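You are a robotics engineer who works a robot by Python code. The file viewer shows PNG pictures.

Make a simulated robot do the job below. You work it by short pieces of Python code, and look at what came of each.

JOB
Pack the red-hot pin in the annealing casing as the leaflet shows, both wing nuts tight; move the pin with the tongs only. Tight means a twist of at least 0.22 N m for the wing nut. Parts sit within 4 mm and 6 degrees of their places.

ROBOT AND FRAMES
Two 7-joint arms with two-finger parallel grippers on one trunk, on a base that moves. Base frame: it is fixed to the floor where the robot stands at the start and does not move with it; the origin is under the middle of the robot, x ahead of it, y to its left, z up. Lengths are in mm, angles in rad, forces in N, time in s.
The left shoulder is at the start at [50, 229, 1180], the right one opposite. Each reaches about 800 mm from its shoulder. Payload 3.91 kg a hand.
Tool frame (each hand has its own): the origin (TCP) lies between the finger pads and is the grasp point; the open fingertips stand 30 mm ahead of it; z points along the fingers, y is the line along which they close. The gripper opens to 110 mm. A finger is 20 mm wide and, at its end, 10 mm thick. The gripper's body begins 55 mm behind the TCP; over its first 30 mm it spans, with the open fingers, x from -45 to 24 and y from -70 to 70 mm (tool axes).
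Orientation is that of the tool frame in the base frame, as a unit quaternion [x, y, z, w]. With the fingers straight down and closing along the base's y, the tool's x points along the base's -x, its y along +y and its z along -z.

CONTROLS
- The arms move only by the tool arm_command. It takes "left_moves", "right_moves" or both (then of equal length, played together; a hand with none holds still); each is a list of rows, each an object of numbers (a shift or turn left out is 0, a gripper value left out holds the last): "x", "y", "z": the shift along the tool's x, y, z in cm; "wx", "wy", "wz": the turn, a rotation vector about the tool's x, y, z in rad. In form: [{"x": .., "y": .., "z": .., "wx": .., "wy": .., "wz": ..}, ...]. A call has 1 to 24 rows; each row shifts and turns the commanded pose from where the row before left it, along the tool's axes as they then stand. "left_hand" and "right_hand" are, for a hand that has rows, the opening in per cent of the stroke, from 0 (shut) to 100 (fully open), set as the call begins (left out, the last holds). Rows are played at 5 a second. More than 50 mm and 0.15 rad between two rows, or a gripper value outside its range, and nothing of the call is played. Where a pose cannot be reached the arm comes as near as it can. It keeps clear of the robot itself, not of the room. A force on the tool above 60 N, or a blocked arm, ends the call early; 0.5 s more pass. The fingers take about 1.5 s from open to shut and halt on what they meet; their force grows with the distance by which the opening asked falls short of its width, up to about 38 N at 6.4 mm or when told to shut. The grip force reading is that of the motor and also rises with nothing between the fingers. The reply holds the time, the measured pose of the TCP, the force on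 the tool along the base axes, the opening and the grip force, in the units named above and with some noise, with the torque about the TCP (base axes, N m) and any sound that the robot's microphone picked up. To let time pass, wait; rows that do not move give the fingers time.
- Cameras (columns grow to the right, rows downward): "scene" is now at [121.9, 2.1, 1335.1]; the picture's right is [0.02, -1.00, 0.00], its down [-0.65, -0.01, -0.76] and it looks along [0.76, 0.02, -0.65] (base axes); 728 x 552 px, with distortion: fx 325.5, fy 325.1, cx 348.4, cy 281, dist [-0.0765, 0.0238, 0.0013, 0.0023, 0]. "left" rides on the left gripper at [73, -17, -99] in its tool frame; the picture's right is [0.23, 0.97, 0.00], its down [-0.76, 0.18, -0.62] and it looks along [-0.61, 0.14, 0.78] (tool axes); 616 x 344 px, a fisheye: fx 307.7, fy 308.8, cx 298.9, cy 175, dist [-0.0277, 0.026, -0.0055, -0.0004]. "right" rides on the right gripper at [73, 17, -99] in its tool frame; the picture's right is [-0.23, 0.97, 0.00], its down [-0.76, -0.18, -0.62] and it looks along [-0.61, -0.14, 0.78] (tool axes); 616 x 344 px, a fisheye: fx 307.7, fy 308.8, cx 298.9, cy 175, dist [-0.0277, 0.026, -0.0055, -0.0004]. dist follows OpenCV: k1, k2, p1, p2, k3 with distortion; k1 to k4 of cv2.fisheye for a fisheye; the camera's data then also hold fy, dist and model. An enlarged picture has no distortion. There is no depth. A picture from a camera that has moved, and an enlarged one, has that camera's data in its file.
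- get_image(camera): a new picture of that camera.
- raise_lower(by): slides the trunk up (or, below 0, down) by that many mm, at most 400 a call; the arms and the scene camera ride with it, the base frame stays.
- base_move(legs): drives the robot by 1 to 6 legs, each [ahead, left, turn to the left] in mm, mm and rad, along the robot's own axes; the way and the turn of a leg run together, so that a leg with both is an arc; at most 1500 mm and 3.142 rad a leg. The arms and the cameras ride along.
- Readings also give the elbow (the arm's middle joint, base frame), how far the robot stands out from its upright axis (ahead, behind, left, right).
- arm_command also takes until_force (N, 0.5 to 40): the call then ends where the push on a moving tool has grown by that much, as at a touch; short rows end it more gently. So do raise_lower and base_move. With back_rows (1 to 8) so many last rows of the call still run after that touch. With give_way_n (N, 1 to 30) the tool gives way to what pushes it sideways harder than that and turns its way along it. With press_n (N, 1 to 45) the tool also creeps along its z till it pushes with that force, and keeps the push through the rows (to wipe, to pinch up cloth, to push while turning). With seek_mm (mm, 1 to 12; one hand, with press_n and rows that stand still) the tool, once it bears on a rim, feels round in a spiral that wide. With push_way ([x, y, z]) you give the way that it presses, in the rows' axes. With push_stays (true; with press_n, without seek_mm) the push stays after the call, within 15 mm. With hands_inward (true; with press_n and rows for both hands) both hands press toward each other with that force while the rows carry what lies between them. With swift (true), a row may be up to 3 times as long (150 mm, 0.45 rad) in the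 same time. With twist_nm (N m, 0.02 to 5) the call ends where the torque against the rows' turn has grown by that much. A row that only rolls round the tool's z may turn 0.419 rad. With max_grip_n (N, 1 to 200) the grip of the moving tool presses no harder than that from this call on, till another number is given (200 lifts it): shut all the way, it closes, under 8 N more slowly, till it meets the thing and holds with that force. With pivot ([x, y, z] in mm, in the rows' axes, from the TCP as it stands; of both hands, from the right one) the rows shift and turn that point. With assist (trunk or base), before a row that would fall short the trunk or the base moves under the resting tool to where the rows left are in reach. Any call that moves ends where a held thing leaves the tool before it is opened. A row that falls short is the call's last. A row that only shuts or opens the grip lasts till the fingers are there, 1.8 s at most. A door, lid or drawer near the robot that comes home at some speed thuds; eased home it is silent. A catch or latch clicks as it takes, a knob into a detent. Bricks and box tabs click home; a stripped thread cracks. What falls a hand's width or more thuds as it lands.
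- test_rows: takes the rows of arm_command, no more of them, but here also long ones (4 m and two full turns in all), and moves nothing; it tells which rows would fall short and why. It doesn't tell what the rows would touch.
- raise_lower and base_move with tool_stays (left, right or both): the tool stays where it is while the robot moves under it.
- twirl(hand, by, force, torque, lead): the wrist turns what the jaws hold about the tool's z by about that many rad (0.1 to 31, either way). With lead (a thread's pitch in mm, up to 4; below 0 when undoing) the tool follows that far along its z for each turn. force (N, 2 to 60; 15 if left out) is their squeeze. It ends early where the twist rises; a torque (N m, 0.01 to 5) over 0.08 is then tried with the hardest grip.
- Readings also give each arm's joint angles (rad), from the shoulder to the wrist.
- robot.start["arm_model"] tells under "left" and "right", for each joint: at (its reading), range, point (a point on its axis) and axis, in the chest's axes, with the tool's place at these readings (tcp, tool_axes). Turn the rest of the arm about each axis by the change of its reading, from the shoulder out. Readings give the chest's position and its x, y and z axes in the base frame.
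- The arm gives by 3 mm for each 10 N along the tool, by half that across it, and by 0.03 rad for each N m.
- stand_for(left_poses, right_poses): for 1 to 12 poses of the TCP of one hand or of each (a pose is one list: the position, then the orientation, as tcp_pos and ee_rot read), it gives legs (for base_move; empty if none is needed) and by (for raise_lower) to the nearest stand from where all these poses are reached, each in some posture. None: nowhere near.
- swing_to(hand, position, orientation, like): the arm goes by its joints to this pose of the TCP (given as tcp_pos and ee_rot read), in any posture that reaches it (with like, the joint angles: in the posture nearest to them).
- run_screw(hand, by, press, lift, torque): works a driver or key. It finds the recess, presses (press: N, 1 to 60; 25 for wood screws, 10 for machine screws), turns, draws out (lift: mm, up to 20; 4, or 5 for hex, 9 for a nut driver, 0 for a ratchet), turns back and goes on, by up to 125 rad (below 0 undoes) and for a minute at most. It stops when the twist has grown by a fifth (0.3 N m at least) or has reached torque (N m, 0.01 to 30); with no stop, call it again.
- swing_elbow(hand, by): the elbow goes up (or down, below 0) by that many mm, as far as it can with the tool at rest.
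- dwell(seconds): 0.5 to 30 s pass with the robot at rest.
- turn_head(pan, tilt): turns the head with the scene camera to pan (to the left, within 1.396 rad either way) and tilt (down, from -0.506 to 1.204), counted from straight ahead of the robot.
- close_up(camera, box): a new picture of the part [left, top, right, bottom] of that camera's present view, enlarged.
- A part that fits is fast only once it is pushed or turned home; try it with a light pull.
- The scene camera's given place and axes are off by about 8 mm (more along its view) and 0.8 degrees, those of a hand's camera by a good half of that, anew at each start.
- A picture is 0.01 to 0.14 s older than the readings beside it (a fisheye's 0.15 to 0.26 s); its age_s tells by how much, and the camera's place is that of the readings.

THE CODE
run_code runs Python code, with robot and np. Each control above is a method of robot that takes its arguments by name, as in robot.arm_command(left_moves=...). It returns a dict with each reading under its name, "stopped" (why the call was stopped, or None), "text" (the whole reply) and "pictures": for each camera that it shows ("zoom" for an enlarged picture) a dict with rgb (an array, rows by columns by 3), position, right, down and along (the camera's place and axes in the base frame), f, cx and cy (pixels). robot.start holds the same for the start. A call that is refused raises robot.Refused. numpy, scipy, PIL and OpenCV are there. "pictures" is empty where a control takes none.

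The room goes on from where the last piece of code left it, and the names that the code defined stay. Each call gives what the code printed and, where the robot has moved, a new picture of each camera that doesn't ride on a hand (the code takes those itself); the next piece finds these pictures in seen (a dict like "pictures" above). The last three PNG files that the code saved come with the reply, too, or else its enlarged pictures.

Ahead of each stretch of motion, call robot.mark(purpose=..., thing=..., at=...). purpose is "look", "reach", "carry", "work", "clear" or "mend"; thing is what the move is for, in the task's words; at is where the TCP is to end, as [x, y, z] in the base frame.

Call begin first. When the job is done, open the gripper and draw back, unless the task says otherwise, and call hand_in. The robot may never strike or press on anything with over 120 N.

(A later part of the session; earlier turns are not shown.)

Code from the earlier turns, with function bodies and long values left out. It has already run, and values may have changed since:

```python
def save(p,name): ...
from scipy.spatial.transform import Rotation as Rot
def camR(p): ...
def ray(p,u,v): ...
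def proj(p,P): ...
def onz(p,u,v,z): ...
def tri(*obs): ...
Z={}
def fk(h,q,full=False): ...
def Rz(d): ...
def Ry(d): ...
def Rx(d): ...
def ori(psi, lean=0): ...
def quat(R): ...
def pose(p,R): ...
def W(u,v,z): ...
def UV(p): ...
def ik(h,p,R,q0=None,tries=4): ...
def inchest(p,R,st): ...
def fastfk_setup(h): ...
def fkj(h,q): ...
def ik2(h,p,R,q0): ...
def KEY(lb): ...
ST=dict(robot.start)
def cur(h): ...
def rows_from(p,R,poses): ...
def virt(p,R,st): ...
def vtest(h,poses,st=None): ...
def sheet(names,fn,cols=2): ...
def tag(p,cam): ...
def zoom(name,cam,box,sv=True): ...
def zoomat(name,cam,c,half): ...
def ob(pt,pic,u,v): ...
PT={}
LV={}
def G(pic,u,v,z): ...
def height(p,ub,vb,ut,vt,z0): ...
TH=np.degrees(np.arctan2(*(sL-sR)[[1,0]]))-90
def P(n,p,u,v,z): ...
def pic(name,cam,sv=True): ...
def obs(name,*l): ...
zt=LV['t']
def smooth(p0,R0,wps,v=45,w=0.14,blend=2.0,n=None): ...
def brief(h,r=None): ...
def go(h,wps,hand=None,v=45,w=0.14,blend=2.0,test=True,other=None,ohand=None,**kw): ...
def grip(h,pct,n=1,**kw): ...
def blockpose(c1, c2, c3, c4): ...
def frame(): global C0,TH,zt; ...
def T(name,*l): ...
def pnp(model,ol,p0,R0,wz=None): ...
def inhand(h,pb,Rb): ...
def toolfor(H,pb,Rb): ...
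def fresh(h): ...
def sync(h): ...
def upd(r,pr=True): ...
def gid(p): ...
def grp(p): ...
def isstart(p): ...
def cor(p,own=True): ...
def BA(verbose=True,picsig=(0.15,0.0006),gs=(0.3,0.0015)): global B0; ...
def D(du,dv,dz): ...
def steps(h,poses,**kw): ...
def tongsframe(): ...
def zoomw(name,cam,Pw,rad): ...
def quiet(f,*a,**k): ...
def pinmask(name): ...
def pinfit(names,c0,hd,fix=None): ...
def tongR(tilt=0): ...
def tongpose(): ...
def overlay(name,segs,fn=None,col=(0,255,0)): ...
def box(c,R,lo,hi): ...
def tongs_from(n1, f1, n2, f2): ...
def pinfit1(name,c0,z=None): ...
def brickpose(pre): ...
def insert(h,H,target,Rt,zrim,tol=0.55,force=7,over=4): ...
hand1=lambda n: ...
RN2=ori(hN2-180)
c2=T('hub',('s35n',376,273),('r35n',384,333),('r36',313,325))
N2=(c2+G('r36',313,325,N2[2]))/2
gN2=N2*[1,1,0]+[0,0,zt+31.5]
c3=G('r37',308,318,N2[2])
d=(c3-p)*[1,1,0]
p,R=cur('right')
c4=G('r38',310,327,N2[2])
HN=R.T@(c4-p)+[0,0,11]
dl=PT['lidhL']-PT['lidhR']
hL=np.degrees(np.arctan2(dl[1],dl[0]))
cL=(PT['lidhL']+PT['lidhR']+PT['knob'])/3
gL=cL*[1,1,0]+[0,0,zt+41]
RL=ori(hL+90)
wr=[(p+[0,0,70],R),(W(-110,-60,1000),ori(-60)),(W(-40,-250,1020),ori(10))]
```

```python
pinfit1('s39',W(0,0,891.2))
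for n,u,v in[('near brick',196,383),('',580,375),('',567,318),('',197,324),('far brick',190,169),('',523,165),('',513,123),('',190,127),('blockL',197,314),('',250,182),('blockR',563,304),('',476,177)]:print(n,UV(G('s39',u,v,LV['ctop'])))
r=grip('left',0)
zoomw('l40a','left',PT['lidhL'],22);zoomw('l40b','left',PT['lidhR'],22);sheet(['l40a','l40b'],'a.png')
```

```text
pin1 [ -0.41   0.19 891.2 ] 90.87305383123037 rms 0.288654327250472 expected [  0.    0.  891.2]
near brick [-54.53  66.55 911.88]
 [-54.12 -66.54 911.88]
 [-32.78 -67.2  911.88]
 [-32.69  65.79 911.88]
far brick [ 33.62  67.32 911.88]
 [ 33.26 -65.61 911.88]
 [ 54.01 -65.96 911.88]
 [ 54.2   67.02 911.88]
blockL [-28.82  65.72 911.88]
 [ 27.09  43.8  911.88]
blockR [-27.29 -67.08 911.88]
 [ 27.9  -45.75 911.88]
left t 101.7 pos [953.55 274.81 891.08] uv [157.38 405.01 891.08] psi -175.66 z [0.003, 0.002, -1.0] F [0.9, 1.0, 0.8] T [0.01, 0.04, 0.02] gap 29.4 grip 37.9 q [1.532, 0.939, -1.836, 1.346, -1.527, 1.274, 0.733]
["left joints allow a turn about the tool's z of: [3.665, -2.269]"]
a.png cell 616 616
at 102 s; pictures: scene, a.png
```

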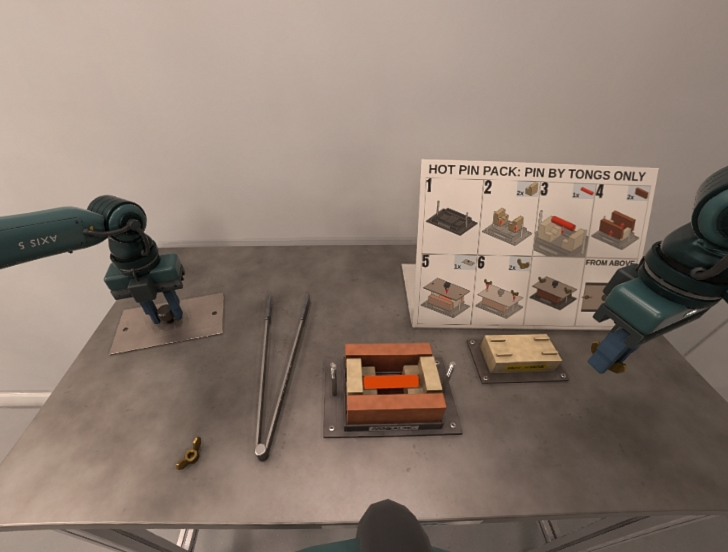

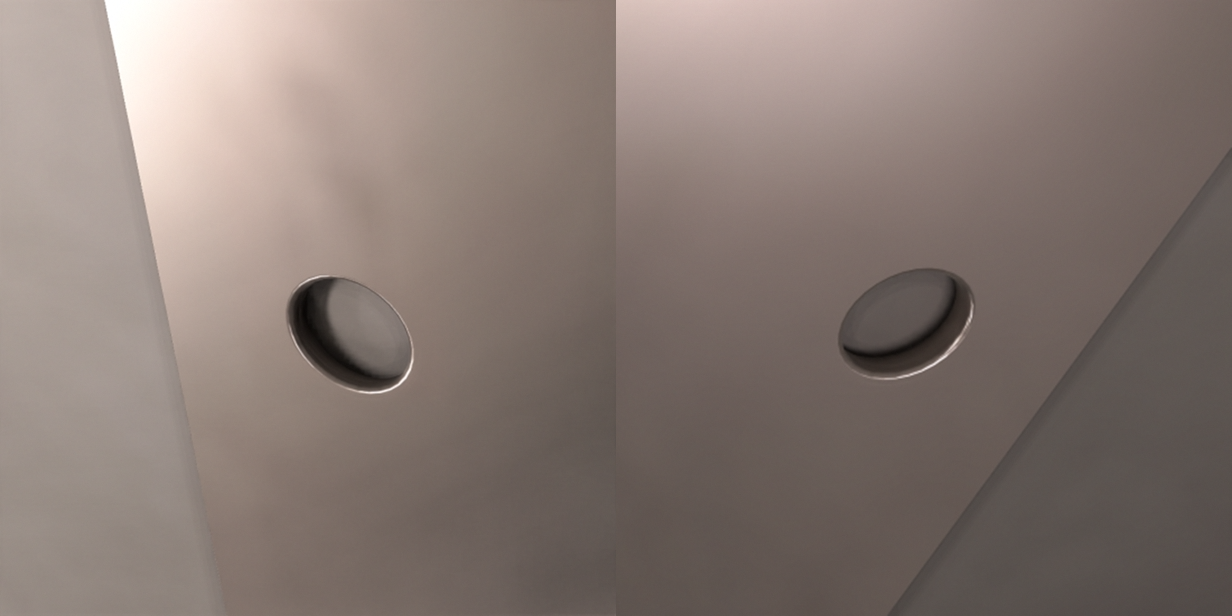

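```python
def holes(a,b,z0):
    from scipy.optimize import brentq
    z=brentq(lambda z:np.linalg.norm(G(*a,z)-G(*b,z))-168.5,z0-20,z0+20);A_,B_=G(*a,z),G(*b,z)
    return A_,B_
a,b=holes(('l40a',350,334),('l40b',290,323),853);print(UV(a),UV(b),LV['lid'])
HL=inhand('left',(a+b)/2,Rz(np.degrees(np.arctan2(*(a-b)[[1,0]]))));print(HL)
ZL=LV['ctop']+2.2
pf,Rf=toolfor(HL,W(0,0,ZL),Rz(TH+90));print(UV(pf))
robot.mark(purpose='carry',thing='lid',at=list(map(float,pf)))
p,R=cur('left');hv=LV['stud']+2.2+5-ZL
r=go('left',[(p+[0,0,50],R,30),(W(110,280,1000),R),(pf+[0,0,hv+30],Rf),(pf+[0,0,hv],Rf,15)],v=40,blend=2.5)
p,R=cur('left');lc=p+R@HL[0];lR=R@HL[1];print(UV(lc))
zoomw('l41a','left',lc+lR@[84.25,0,0],22);zoomw('l41b','left',lc-lR@[84.25,0,0],22);zoomw('s41a','scene',lc+lR@[84.25,0,0],22);zoomw('s41b','scene',lc-lR@[84.25,0,0],22);sheet(['l41a','l41b','s41a','s41b'],'a.png')
```

```text
[137.03 487.25 853.29] [177.99 323.8  853.29] 852.966631077808
(array([ 0.15, -0.41, 37.79]), array([[ 0., -1.,  0.],
       [-1., -0., -0.],
       [ 0., -0., -1.]]))
[ -0.25  -0.47 951.87]
rows 17
left t 105.5 pos [724.63 -95.96 980.32] uv [ -3.63   0.1  980.32] psi 170.07 z [-0.0, 0.002, -1.0] F [-0.5, -0.4, -6.1] T [-0.01, -0.01, 0.06] gap 29.4 grip 37.9 q [1.688, 0.14, -1.73, 1.677, -1.468, 1.419, 1.6]
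["left joints allow a turn about the tool's z of: [4.538, -1.396]"]
[ -3.51   0.59 942.53]
a.png cell 728 616
at 106 s; pictures: scene, a.png
```

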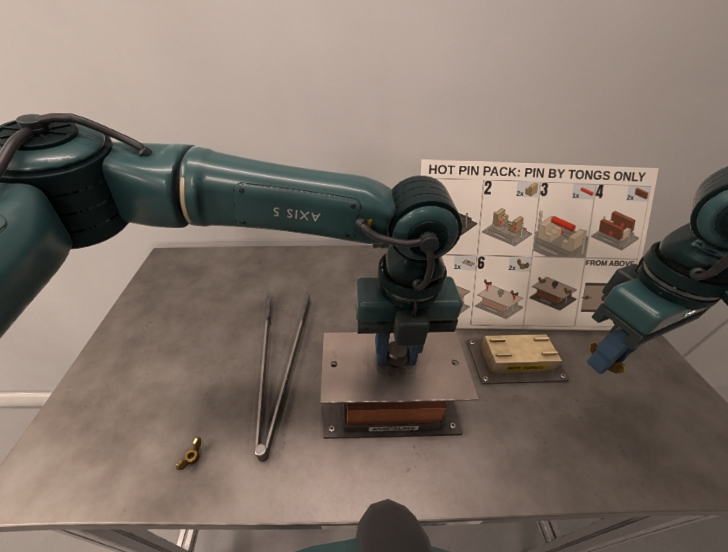

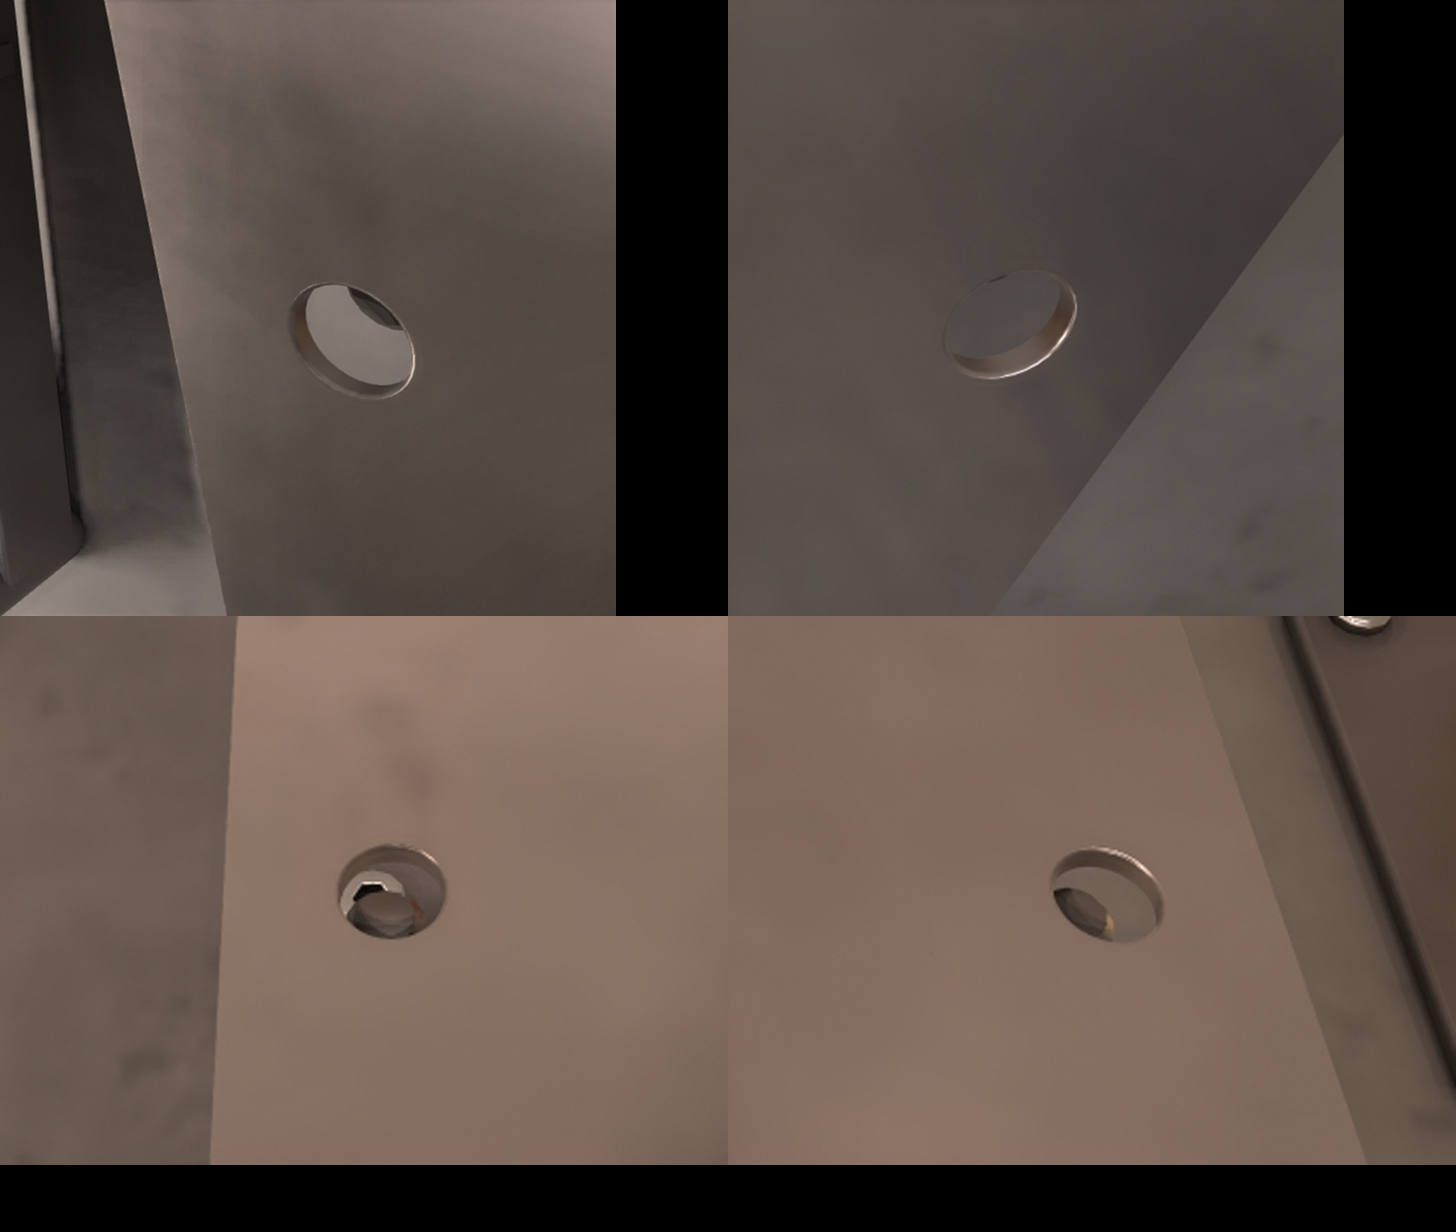

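```python
a=T('hole L',('l41a',352,341),('s41a',392,275));b=T('hole R',('l41b',282,323),('s41b',379,278));print('stud L',UV(G('s41a',385,293,LV['stud'])),UV(PT['studL']),UV(PT['studR']))
HL=inhand('left',(a+b)/2,Rz(np.degrees(np.arctan2(*(a-b)[[1,0]]))));print(HL)
pf,Rf=toolfor(HL,W(0,0,ZL),Rz(TH+90))
r=go('left',[(pf+[0,0,hv-2.5],Rf)],v=7,blend=1)
p,R=cur('left');lc=p+R@HL[0];lR=R@HL[1];print(UV(lc+lR@[84.25,0,0]),UV(lc-lR@[84.25,0,0]))
zoomw('s42a','scene',lc+lR@[84.25,0,0],22);zoomw('s42b','scene',lc-lR@[84.25,0,0],22);sheet(['s42a','s42b'],'a.png')
```

```text
hole L         [ -2.69  83.73 943.92] [0.37, 0.37]
hole R         [ -3.51 -84.02 943.02] [0.6, 0.6]
stud L [  1.14  84.31 934.97] [ -0.12  84.26 934.95] [  0.12 -84.26 934.98]
(array([ 0.56,  0.32, 36.85]), array([[ 0.01, -1.  , -0.  ],
       [-1.  , -0.01, -0.  ],
       [ 0.  ,  0.  , -1.  ]]))
rows 2
left t 106.2 pos [729.34 -95.78 976.91] uv [  0.97   1.1  976.91] psi 170.05 z [-0.0, 0.001, -1.0] F [0.4, -0.1, -6.5] T [0.0, -0.02, -0.01] gap 29.4 grip 37.8 q [1.682, 0.141, -1.735, 1.665, -1.473, 1.415, 1.588]
["left joints allow a turn about the tool's z of: [4.538, -1.396]"]
[  1.96  85.08 940.02] [  1.07 -83.42 940.1 ]
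a.png cell 728 549
at 106 s; pictures: scene, a.png
```

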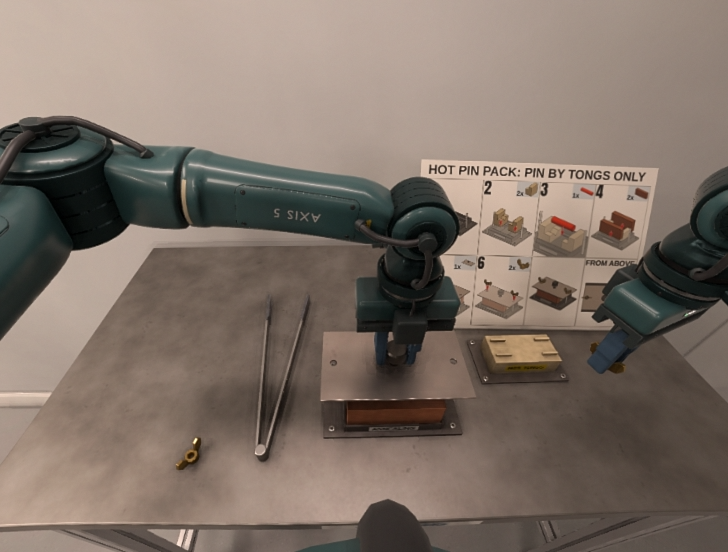

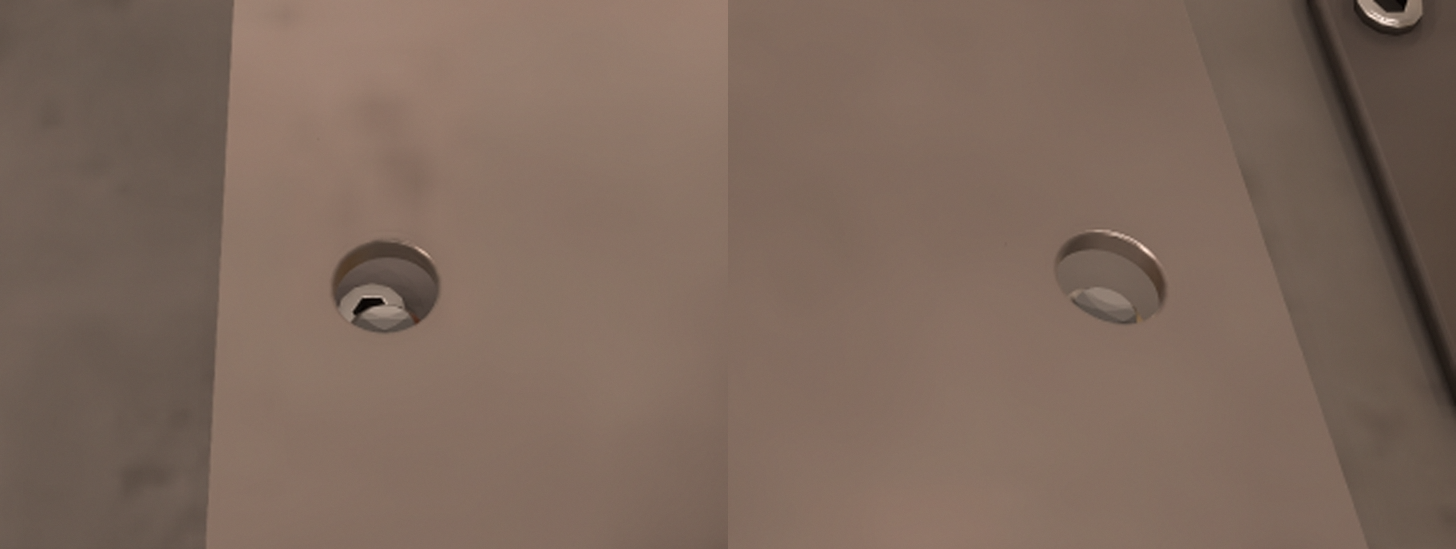

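```python
p,R=cur('left');d=D(-1.1,-0.7,0);Rn=Rz(0.25)@R;dz=pf[2]-4-p[2]
r=steps('left',[(p+d+[0,0,-1],Rn)]+[(p+d+[0,0,dz*k/6],Rn) for k in range(1,7)],until_force=9)
p,R=cur('left');lc=p+R@HL[0];lR=R@HL[1];print(UV(lc+lR@[84.25,0,0]),UV(lc-lR@[84.25,0,0]),ZL)
zoomw('s43','scene',W(0,0,905),120);save(Z['s43'],'a.png')
```

```text
left t 108.2 pos [727.75 -97.67 952.53] uv [ -0.26  -1.04 952.53] psi 170.44 z [-0.0, 0.001, -1.0] F [-0.2, 1.6, -6.1] T [-0.06, -0.03, -0.07] gap 29.4 grip 37.8 q [1.642, 0.133, -1.768, 1.658, -1.513, 1.381, 1.602]
STOPPED stopped in row 7 (left hand): the force on the tool changed by as much as was asked; the commanded pose now lies on the row's line, as far along as the tool got
["left joints allow a turn about the tool's z of: [4.538, -1.396]", "stopped in row 7 (left hand): the force on the tool changed by as much as was asked; the commanded pose now lies on the row's line, as far along as the tool got"]
[  0.15  82.92 915.58] [  0.41 -85.58 915.78] 914.0776414748826
at 108 s; pictures: scene, a.png
```

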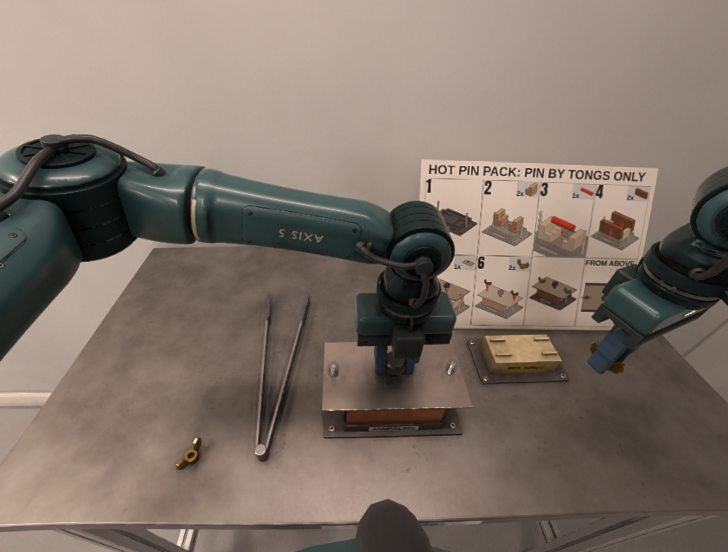

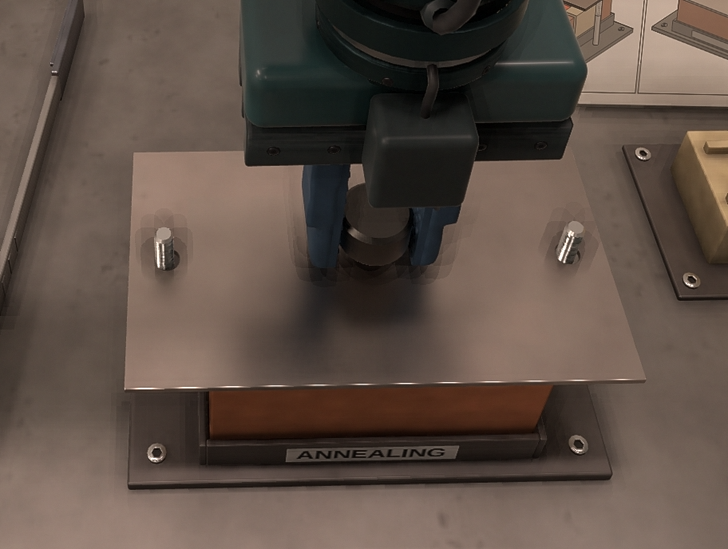

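```python
p,R=cur('left')
r=steps('left',[(p+D(0,1.0,-2.2),R)])
p,R=cur('left');lc=p+R@HL[0];print(UV(lc))
robot.mark(purpose='clear',thing='lid',at=list(map(float,p+[0,0,50])))
r=grip('left',40)
N1=G('s35m',1098-728,278,zt+11);a=G('s35m',1179-728,58,zt+24.5);b=G('s35m',925-728,406,zt+24.5);hN1=np.degrees(np.arctan2(*(a-b)[[1,0]]));print(UV(N1),UV((a+b)/2),hN1,np.linalg.norm(a-b))
gN1=N1*[1,1,0]+[0,0,zt+31.5];RN1=ori(hN1+180)
p,R=cur('left');print(vtest('left',[(p+[0,0,50],R),(gN1+[0,0,100],RN1),(gN1,RN1)]))
```

```text
left t 108.6 pos [727.69 -97.59 952.5 ] uv [ -0.34  -0.97 952.5 ] psi 170.44 z [0.0, 0.0, -1.0] F [0.6, 1.0, -1.0] T [0.1, 0.06, -0.08] gap 29.4 grip 38.0 q [1.642, 0.133, -1.768, 1.658, -1.515, 1.379, 1.6]
["left joints allow a turn about the tool's z of: [4.538, -1.396]"]
[  0.22  -1.27 915.65]
left t 109.6 pos [727.92 -97.87 952.78] uv [ -0.06  -1.21 952.78] psi 170.46 z [0.0, -0.0, -1.0] F [-0.8, -0.6, 0.3] T [0.0, -0.03, 0.03] gap 44.4 grip 0.1 q [1.642, 0.133, -1.766, 1.658, -1.515, 1.381, 1.6]
["left joints allow a turn about the tool's z of: [4.538, -1.396]"]
[-92.81 280.18 862.18] [-92.4  280.42 875.68] -32.723311015532865 37.83608946265857
every row is in reach
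at 110 s; pictures: scene
```

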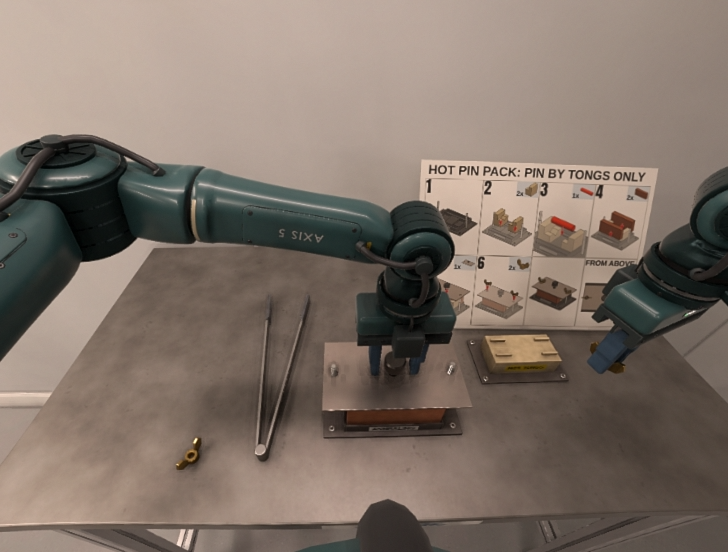

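```python
ZL=915.3
SR=W(0.1,-84.25,LV['stud']);SL=W(-0.1,84.25,LV['stud'])
PS0=42;Rs=ori(PS0);hR=SR+[0,0,24]-Rs@HN
p,R=cur('left');pr,Rr=cur('right')
print(vtest('right',[(hR+D(-20,-120,20),Rs)]))
wl=[(p+[0,0,50],R,30),(W(-70,230,1005),RN1),(gN1+[0,0,45],RN1,35)]
wr=[(pr+D(2,10,0),Rr,4),(hR+D(0,-10,20),Rs,35),(hR,Rs,15)]
robot.mark(purpose='carry',thing='first wing nut',at=list(map(float,hR-[0,0,26])))
r=go('left',wl,hand=28,other=wr)
pic('R44','right',False);zoomw('r44','right',SR+[0,0,15],32);zoomw('s44','scene',SR+[0,0,15],40);zoomw('l44','left',N1,32);zoomw('s44b','scene',W(0,0,905),120);sheet(['r44','s44','l44','s44b'],'a.png')
```

```text
right hand would fall short: row 1 (row 1: joint 7 at its end (1 is at the shoulder); short by 11.0 mm and 0.122 rad; another posture of the arm reaches the last pose; with assist the robot looks for a place from which the rows are in reach)
rows 12
left t 112.4 pos [686.72 195.17 923.73] uv [-91.55 280.22 923.73] psi 147.49 z [0.0, -0.002, -1.0] F [-0.5, -0.2, 0.0] T [0.02, 0.0, 0.01] gap 30.4 grip 0.1 q [1.593, 1.18, -1.888, 2.459, -1.801, 1.377, 0.988]
["left joints allow a turn about the tool's z of: [4.014, -1.92]", "right joints allow a turn about the tool's z of: [5.76, -0.175]"]
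right t 112.4 pos [ 712.15 -179.24  992.03] uv [ -1.45 -84.08 992.03] psi 42.13 z [0.002, -0.0, -1.0] F [-0.6, 0.8, -0.8] T [-0.01, -0.02, -0.01] gap 15.9 grip 38.0 q [1.665, 0.682, -1.676, 1.995, -1.524, 1.499, -2.822]
a.png cell 728 616
at 112 s; pictures: scene, a.png
```

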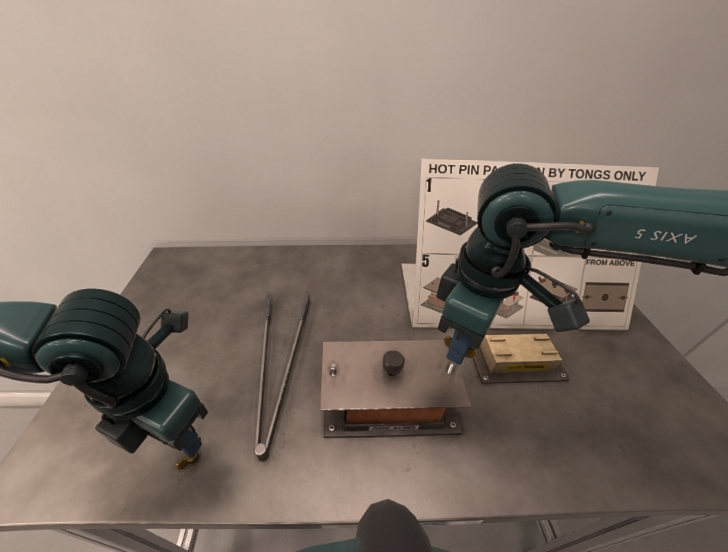

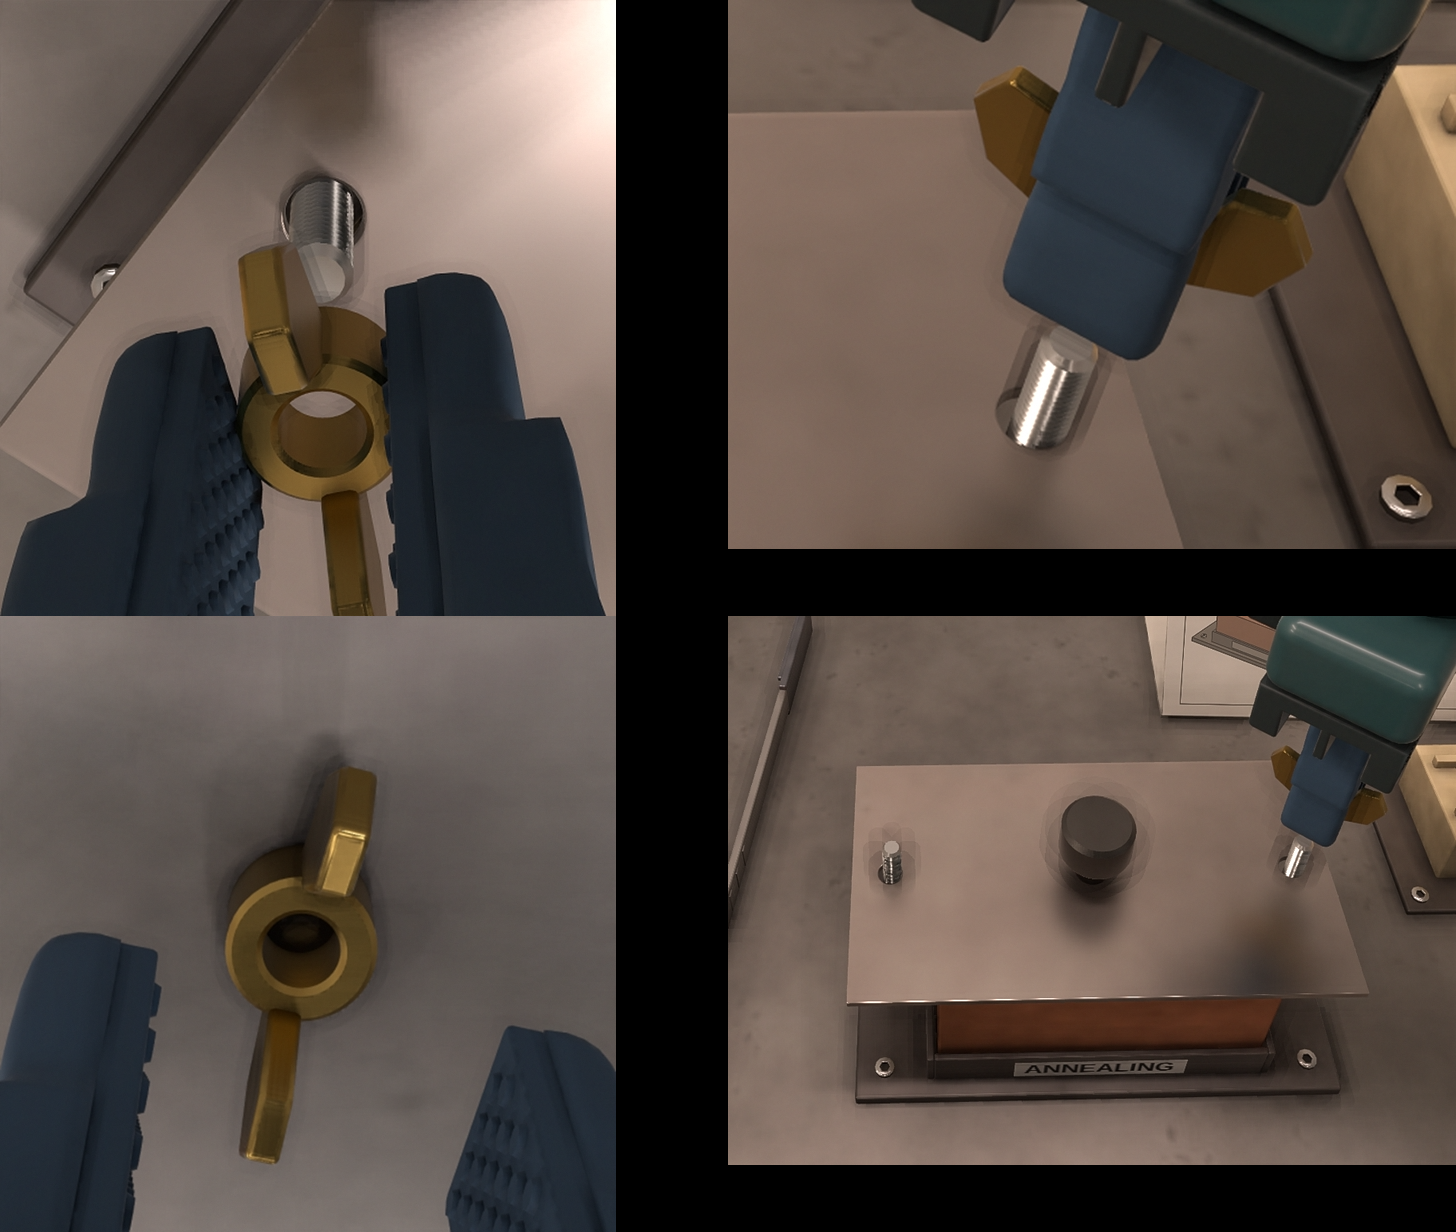

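```python
def ontool(h,name,u,v,ax,val):
    p,R=Z[name]['tcp'][h];o,d=ray(cor(name),u,v);o=R.T@(o-p);d=R.T@d;return o+d*(val-o[ax])/d[ax]
p,R=cur('right')
print('stud by hand cam',UV(G('r44',323,276,LV['stud'])),'by scene',UV(G('s44',1068-728,352,LV['stud'])),UV(SR))
print('hub top',ontool('right','r44',322,430,2,22.7),'wing',ontool('right','r44',268,333,1,0),ontool('right','r44',268,333,2,9.2))
print('wings scene',ontool('right','s44',292,70,1,0),ontool('right','s44',565,203,1,0))
print('nut1',UV(G('l44',301,948-616,zt+11)),UV(G('l44',350,834-616,zt+24.5)),UV(G('l44',260,1162-616,zt+24.5)),UV(N1))
print('lid',UV(G('s44b',848-728,1002-616,ZL)),UV(G('s44b',1367-728,993-616,ZL)),UV(G('s44b',857-728,766-616,ZL)))
```

```text
stud by hand cam [  0.5  -82.7  934.97] by scene [ -1.44 -83.37 934.97] [  0.1  -84.25 934.97]
hub top [-2.1  -0.33 22.7 ] wing [17.51  0.    6.63] [16.22 -0.45  9.2 ]
wings scene [-18.89   0.     8.66] [18.15  0.    7.7 ]
nut1 [-92.48 280.87 862.18] [-76.05 273.75 875.68] [-110.45  288.57  875.68] [-92.81 280.18 862.18]
lid [-54.94 100.5  915.3 ] [-55.03 -98.14 915.3 ] [ 56.43 101.04 915.3 ]
at 112 s; pictures: none, as the robot has not moved
```

```python
HN=np.array([-0.7,-0.2,33.2]);Rs=ori(42)
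tR_=SR-Rs@HN
r=go('right',[(tR_+[0,0,4],Rs)],v=10,blend=1)
p,R=cur('right');d=tR_-p;print(UV(p+R@HN));d[:2]*=0.6
r=steps('right',[(p+d*[1,1,0]+[0,0,(d[2]-6)*k/4],R) for k in range(1,5)],until_force=4)
p,R=cur('right');print(UV(p+R@HN))
zoomw('r45','right',SR+[0,0,8],28);zoomw('s45','scene',SR+[0,0,0],35);sheet(['r45','s45'],'a.png')
```

```text
rows 3
right t 113.4 pos [ 712.17 -181.08  972.7 ] uv [ -1.11 -85.89 972.7 ] psi 42.13 z [0.0, -0.0, -1.0] F [0.2, -0.1, 0.3] T [-0.04, -0.03, 0.01] gap 15.9 grip 37.7 q [1.632, 0.684, -1.696, 1.988, -1.566, 1.471, -2.827]
["right joints allow a turn about the tool's z of: [5.76, -0.175]"]
[ -0.51 -85.47 939.5 ]
right t 114.5 pos [ 712.59 -180.18  963.58] uv [ -0.86 -84.93 963.58] psi 42.02 z [-0.0, -0.0, -1.0] F [-0.4, -0.2, 0.2] T [0.0, 0.03, -0.02] gap 15.9 grip 38.0 q [1.623, 0.677, -1.73, 1.983, -1.585, 1.44, -2.824]
["right joints allow a turn about the tool's z of: [5.76, -0.175]"]
[ -0.27 -84.51 930.38]
a.png cell 728 616
at 114 s; pictures: scene, a.png
```

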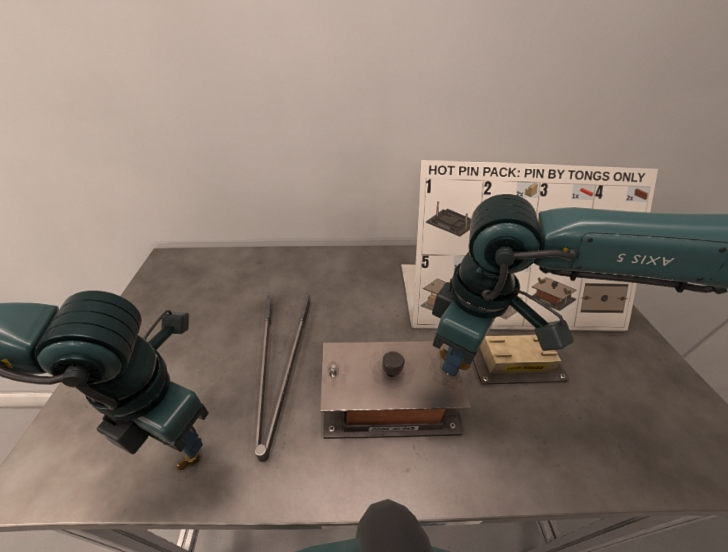

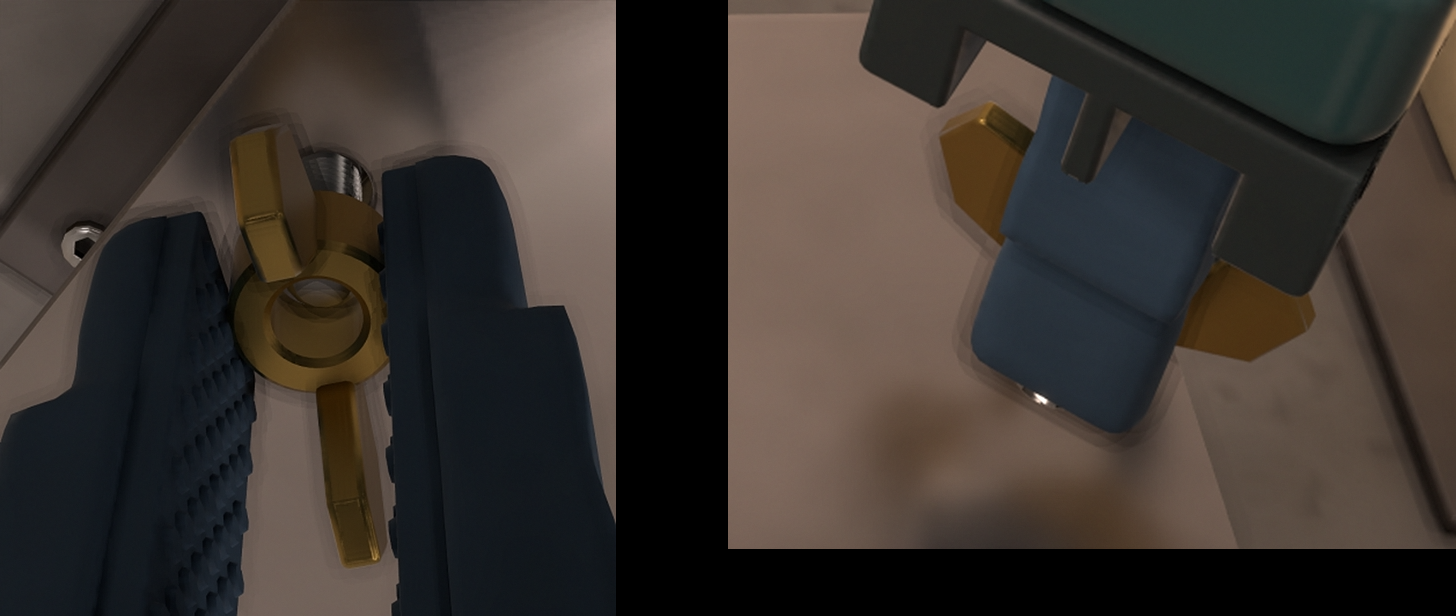

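```python
p,R=cur('right')
r=steps('right',[(p+[0,0,-2*k],R) for k in range(1,6)],until_force=3)
p,R=cur('right');print(UV(p+R@HN))
zoomw('r46','right',SR+[0,0,5],28);save(Z['r46'],'a.png')
```

```text
right t 116.1 pos [ 711.9  -180.33  953.79] uv [ -1.51 -85.2  953.79] psi 42.04 z [0.001, -0.002, -1.0] F [0.0, 0.1, 0.1] T [0.04, 0.0, 0.03] gap 15.9 grip 37.7 q [1.606, 0.675, -1.738, 1.981, -1.604, 1.426, -2.822]
STOPPED stopped in row 5 (right hand): the force on the tool changed by as much as was asked; the commanded pose now lies on the row's line, as far along as the tool got
["right joints allow a turn about the tool's z of: [5.76, -0.175]", "stopped in row 5 (right hand): the force on the tool changed by as much as was asked; the commanded pose now lies on the row's line, as far along as the tool got"]
[ -0.88 -84.82 920.59]
at 116 s; pictures: scene, a.png
```

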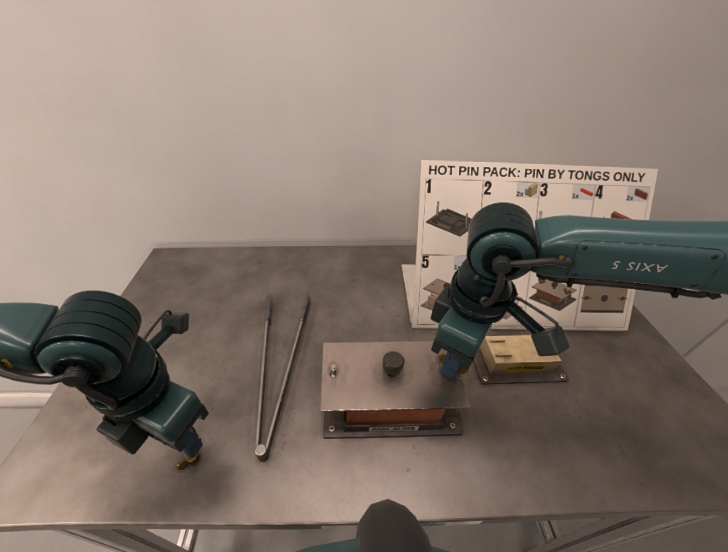

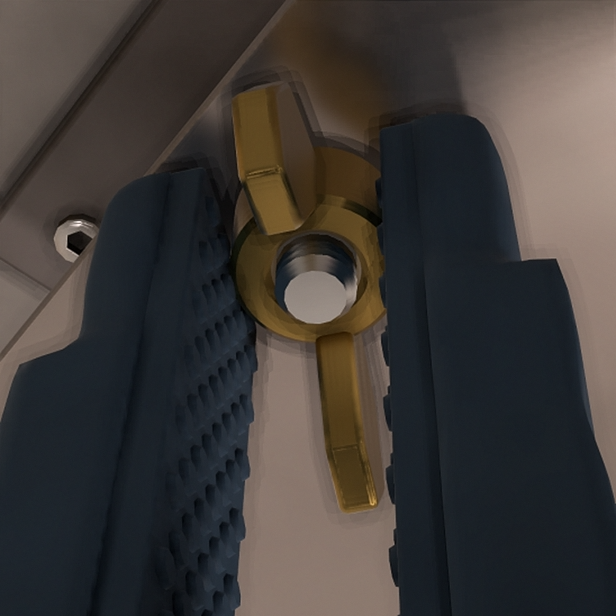

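```python
robot.mark(purpose='work',thing='first wing nut',at=list(map(float,cur('right')[0]-[0,0,5])))
def roll(h,ang,step=0.4,**kw):
    n=int(np.ceil(abs(ang)/step-1e-6));rows=[dict(wz=float(ang/n))]*n
    r=upd(robot.arm_command(**{h+'_moves':rows},**kw),False);brief(h,r);return r
print(robot.test_rows(right_moves=[dict(wz=0.4)]*14)['text'])
z0=cur('right')[0][2]
try: r=roll('right',5.6,press_n=4,twist_nm=0.15,pivot=[-0.7,-0.2,0.])
except robot.Refused as e:
    print(e);r=roll('right',5.6,press_n=4,twist_nm=0.15)
p,R=cur('right');print(UV(p+R@HN),p[2]-z0)
zoomw('r47','right',SR+[0,0,5],28);zoomw('s47','scene',SR+[0,0,-5],35);sheet(['r47','s47'],'a.png')
```

```text
every row is in reach
right t 119.8 pos [ 712.89 -181.28  951.95] uv [ -0.37 -85.96 951.95] psi 81.02 z [-0.001, -0.0, -1.0] F [-0.4, 0.0, 2.4] T [0.03, 0.0, 0.02] gap 15.9 grip 38.2 q [1.403, 0.682, -1.504, 1.977, -1.707, 1.587, 2.766]
["right joints allow a turn about the tool's z of: [0.175, -5.76]"]
[ -0.21 -85.27 918.75] -1.8399999999999181
a.png cell 728 616
at 120 s; pictures: scene, a.png
```

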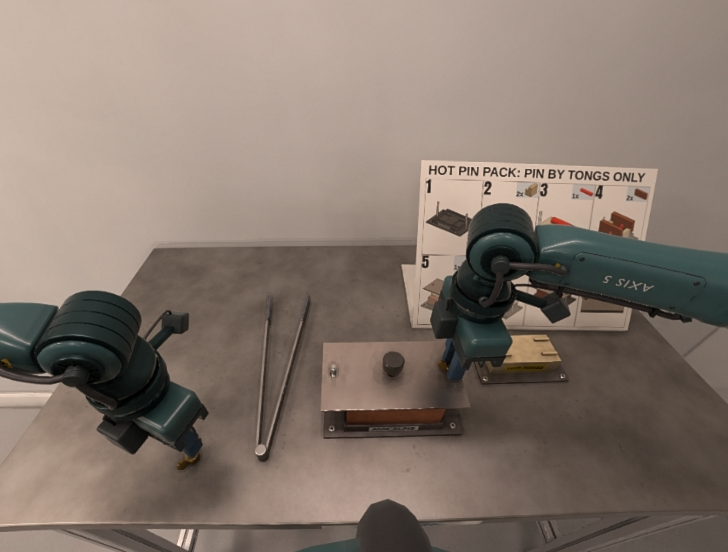

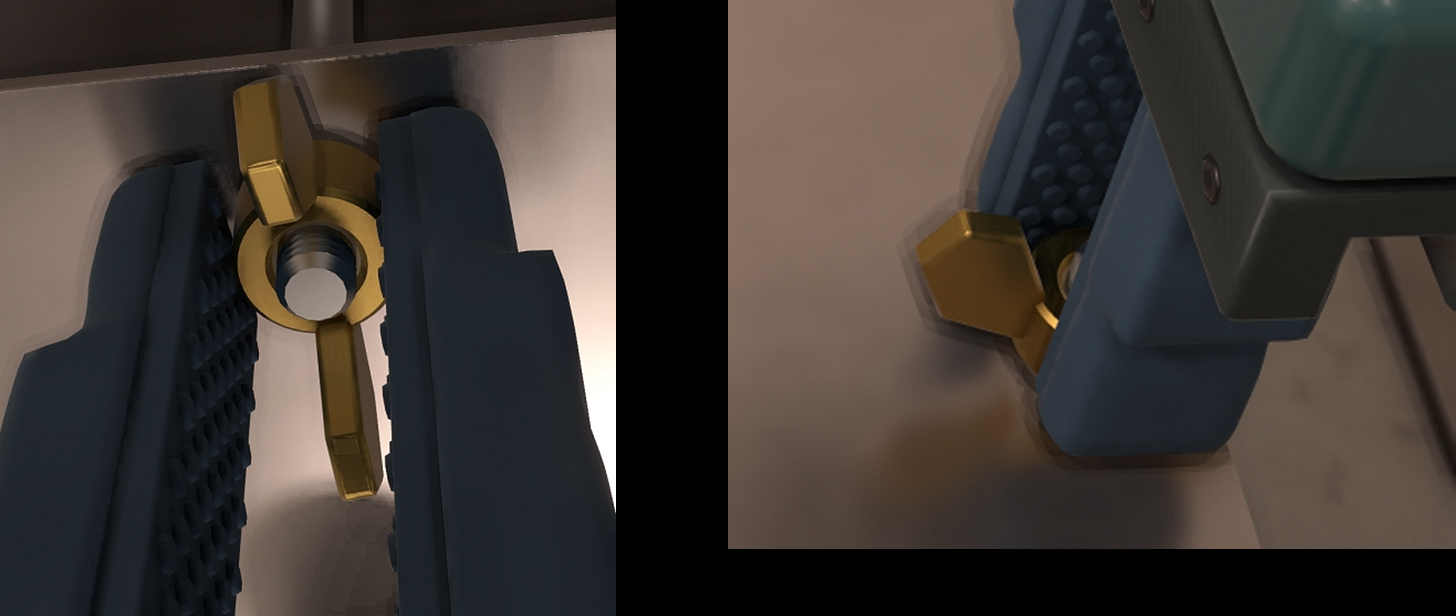

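```python
N1=(G('l44',301,948-616,zt+11)+N1)/2;hN1=-33.0;RN1=ori(hN1+180);gN1=N1*[1,1,0]+[0,0,zt+31.8]
def psi(h):
    R=cur(h)[1];return np.degrees(np.arctan2(-R[0,1],R[1,1]))
def back_rows_(h,S,z,ang=-np.pi):
    # zero row (fingers open), a small centring row, then pure rolls
    p,R=cur(h);d=np.r_[S[:2],z]-p;d=d*0.7 if np.linalg.norm(d)>0.5 else d*0
    tilt=Rot.from_matrix(R.T@ori(psi(h))).as_rotvec()*0.5
    dl=R.T@d/10;n=int(np.ceil((abs(ang)-0.13)/0.41))
    return [dict(x=0.),dict(x=float(dl[0]),y=float(dl[1]),z=float(dl[2]),wx=float(tilt[0]),wy=float(tilt[1]),wz=float(np.sign(ang)*0.13))]+[dict(wz=float((ang-np.sign(ang)*0.13)/n))]*n
zn=cur('right')[0][2]-33.2
rowsR=back_rows_('right',SR,zn+33)
pl,Rl=cur('left');rowsL=rows_from(pl,Rl,smooth(pl,Rl,[(gN1+[0,0,25],RN1),(gN1+[0,0,1],RN1)],v=8,blend=2,n=len(rowsR)));print(len(rowsL),len(rowsR))
r=upd(robot.arm_command(left_moves=rowsL,right_moves=rowsR,right_hand=50.),False);brief('right',r);brief('left')
zoomw('r48','right',SR+[0,0,0],32);zoomw('l48','left',N1,32);sheet(['r48','l48'],'a.png')
```

```text
10 10
right t 122.2 pos [ 713.47 -180.16  951.06] uv [  0.01 -84.76 951.06] psi -98.97 z [-0.005, 0.001, -1.0] F [-0.6, -0.2, 0.0] T [0.0, 0.02, -0.01] gap 54.9 grip 0.1 q [1.485, 0.675, -1.616, 1.969, -1.667, 1.508, -0.372]
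["left joints allow a turn about the tool's z of: [4.014, -1.92]", "right joints allow a turn about the tool's z of: [3.316, -2.618]"]
left t 122.2 pos [686.98 195.32 884.81] uv [-91.32 280.41 884.81] psi 147.01 z [0.001, -0.002, -1.0] F [0.3, -0.2, 0.4] T [-0.01, -0.02, 0.0] gap 30.4 grip 0.0 q [1.497, 1.143, -1.972, 2.405, -1.951, 1.286, 1.002]
a.png cell 616 616
at 122 s; pictures: scene, a.png
```

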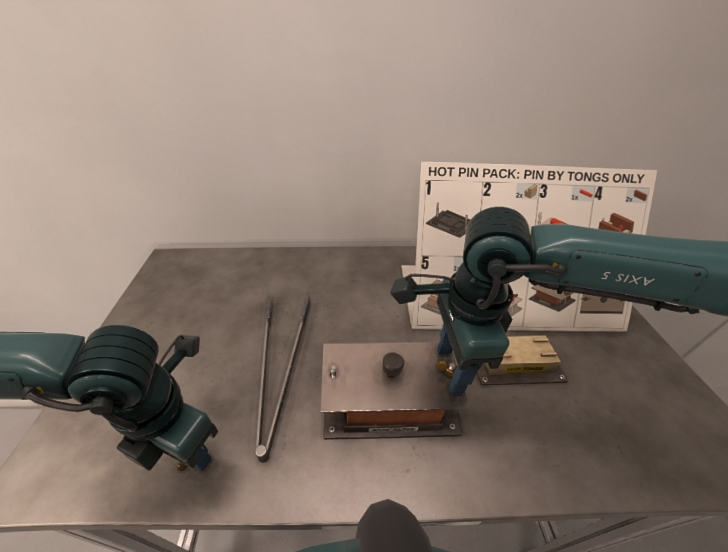

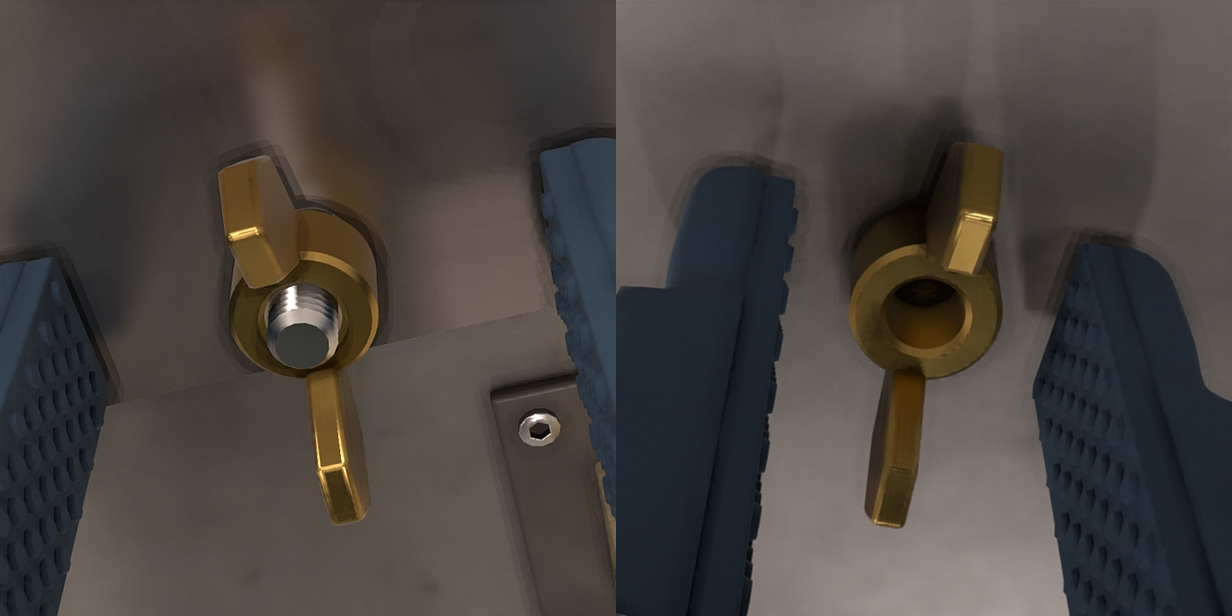

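```python
def protr(name,tip,hub,S):
    t=G(name,*tip,S[2]);o,d=ray(cor(name),*hub);s=((t-o)[:2]@d[:2])/(d[:2]@d[:2]);z=(o+s*d)[2]
    print('protrusion',round(S[2]-z,2),'nut bottom',round(z-11,2),'gap to lid',round(z-11-ZL,2),'tip seen at',UV(t));return z-11
protr('r46',(314,297),(316,277),SR);protr('r47',(315,294),(315,265),SR);zn=protr('r48',(301,346),(304,314),SR)
def stroke(h,ang=np.pi,step=0.4,tw=0.12,press=3):
    n=int(np.ceil(ang/step-1e-6));z0=cur(h)[0][2];a0=ST[h+'_joint angles'][6];p0=psi(h)
    grip(h,0);z1=cur(h)[0][2]
    r=upd(robot.arm_command(**{h+'_moves':[dict(wz=float(ang/n))]*n},press_n=press,twist_nm=tw),False);brief(h,r)
    print('turned',round((p0-psi(h))%360,1),'dz',round(cur(h)[0][2]-z1,2));return r
r=stroke('right')
zoomw('r49','right',SR+[0,0,0],32);save(Z['r49'],'a.png')
```

```text
protrusion 3.64 nut bottom 920.33 gap to lid 5.03 tip seen at [  0.54 -83.64 934.97]
protrusion 5.31 nut bottom 918.65 gap to lid 3.35 tip seen at [ -0.03 -83.81 934.97]
protrusion 6.72 nut bottom 917.24 gap to lid 1.94 tip seen at [ -1.48 -87.08 934.97]
right t 123.1 pos [ 714.08 -179.23  951.11] uv [  0.45 -83.73 951.11] psi -98.82 z [-0.005, 0.002, -1.0] F [-1.9, 0.8, -0.7] T [-0.01, 0.04, 0.03] gap 15.7 grip 37.8 q [1.485, 0.675, -1.614, 1.969, -1.665, 1.51, -0.372]
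["right joints allow a turn about the tool's z of: [3.316, -2.618]"]
right t 125.3 pos [ 712.94 -179.75  950.02] uv [ -0.59 -84.45 950.02] psi 81.08 z [-0.005, 0.001, -1.0] F [-4.1, -2.1, 2.2] T [-0.02, -0.01, 0.02] gap 15.7 grip 38.0 q [1.339, 0.674, -1.445, 1.969, -1.74, 1.621, 2.754]
["right joints allow a turn about the tool's z of: [0.175, -5.76]"]
turned 180.0 dz -1.09
at 125 s; pictures: scene, a.png
```

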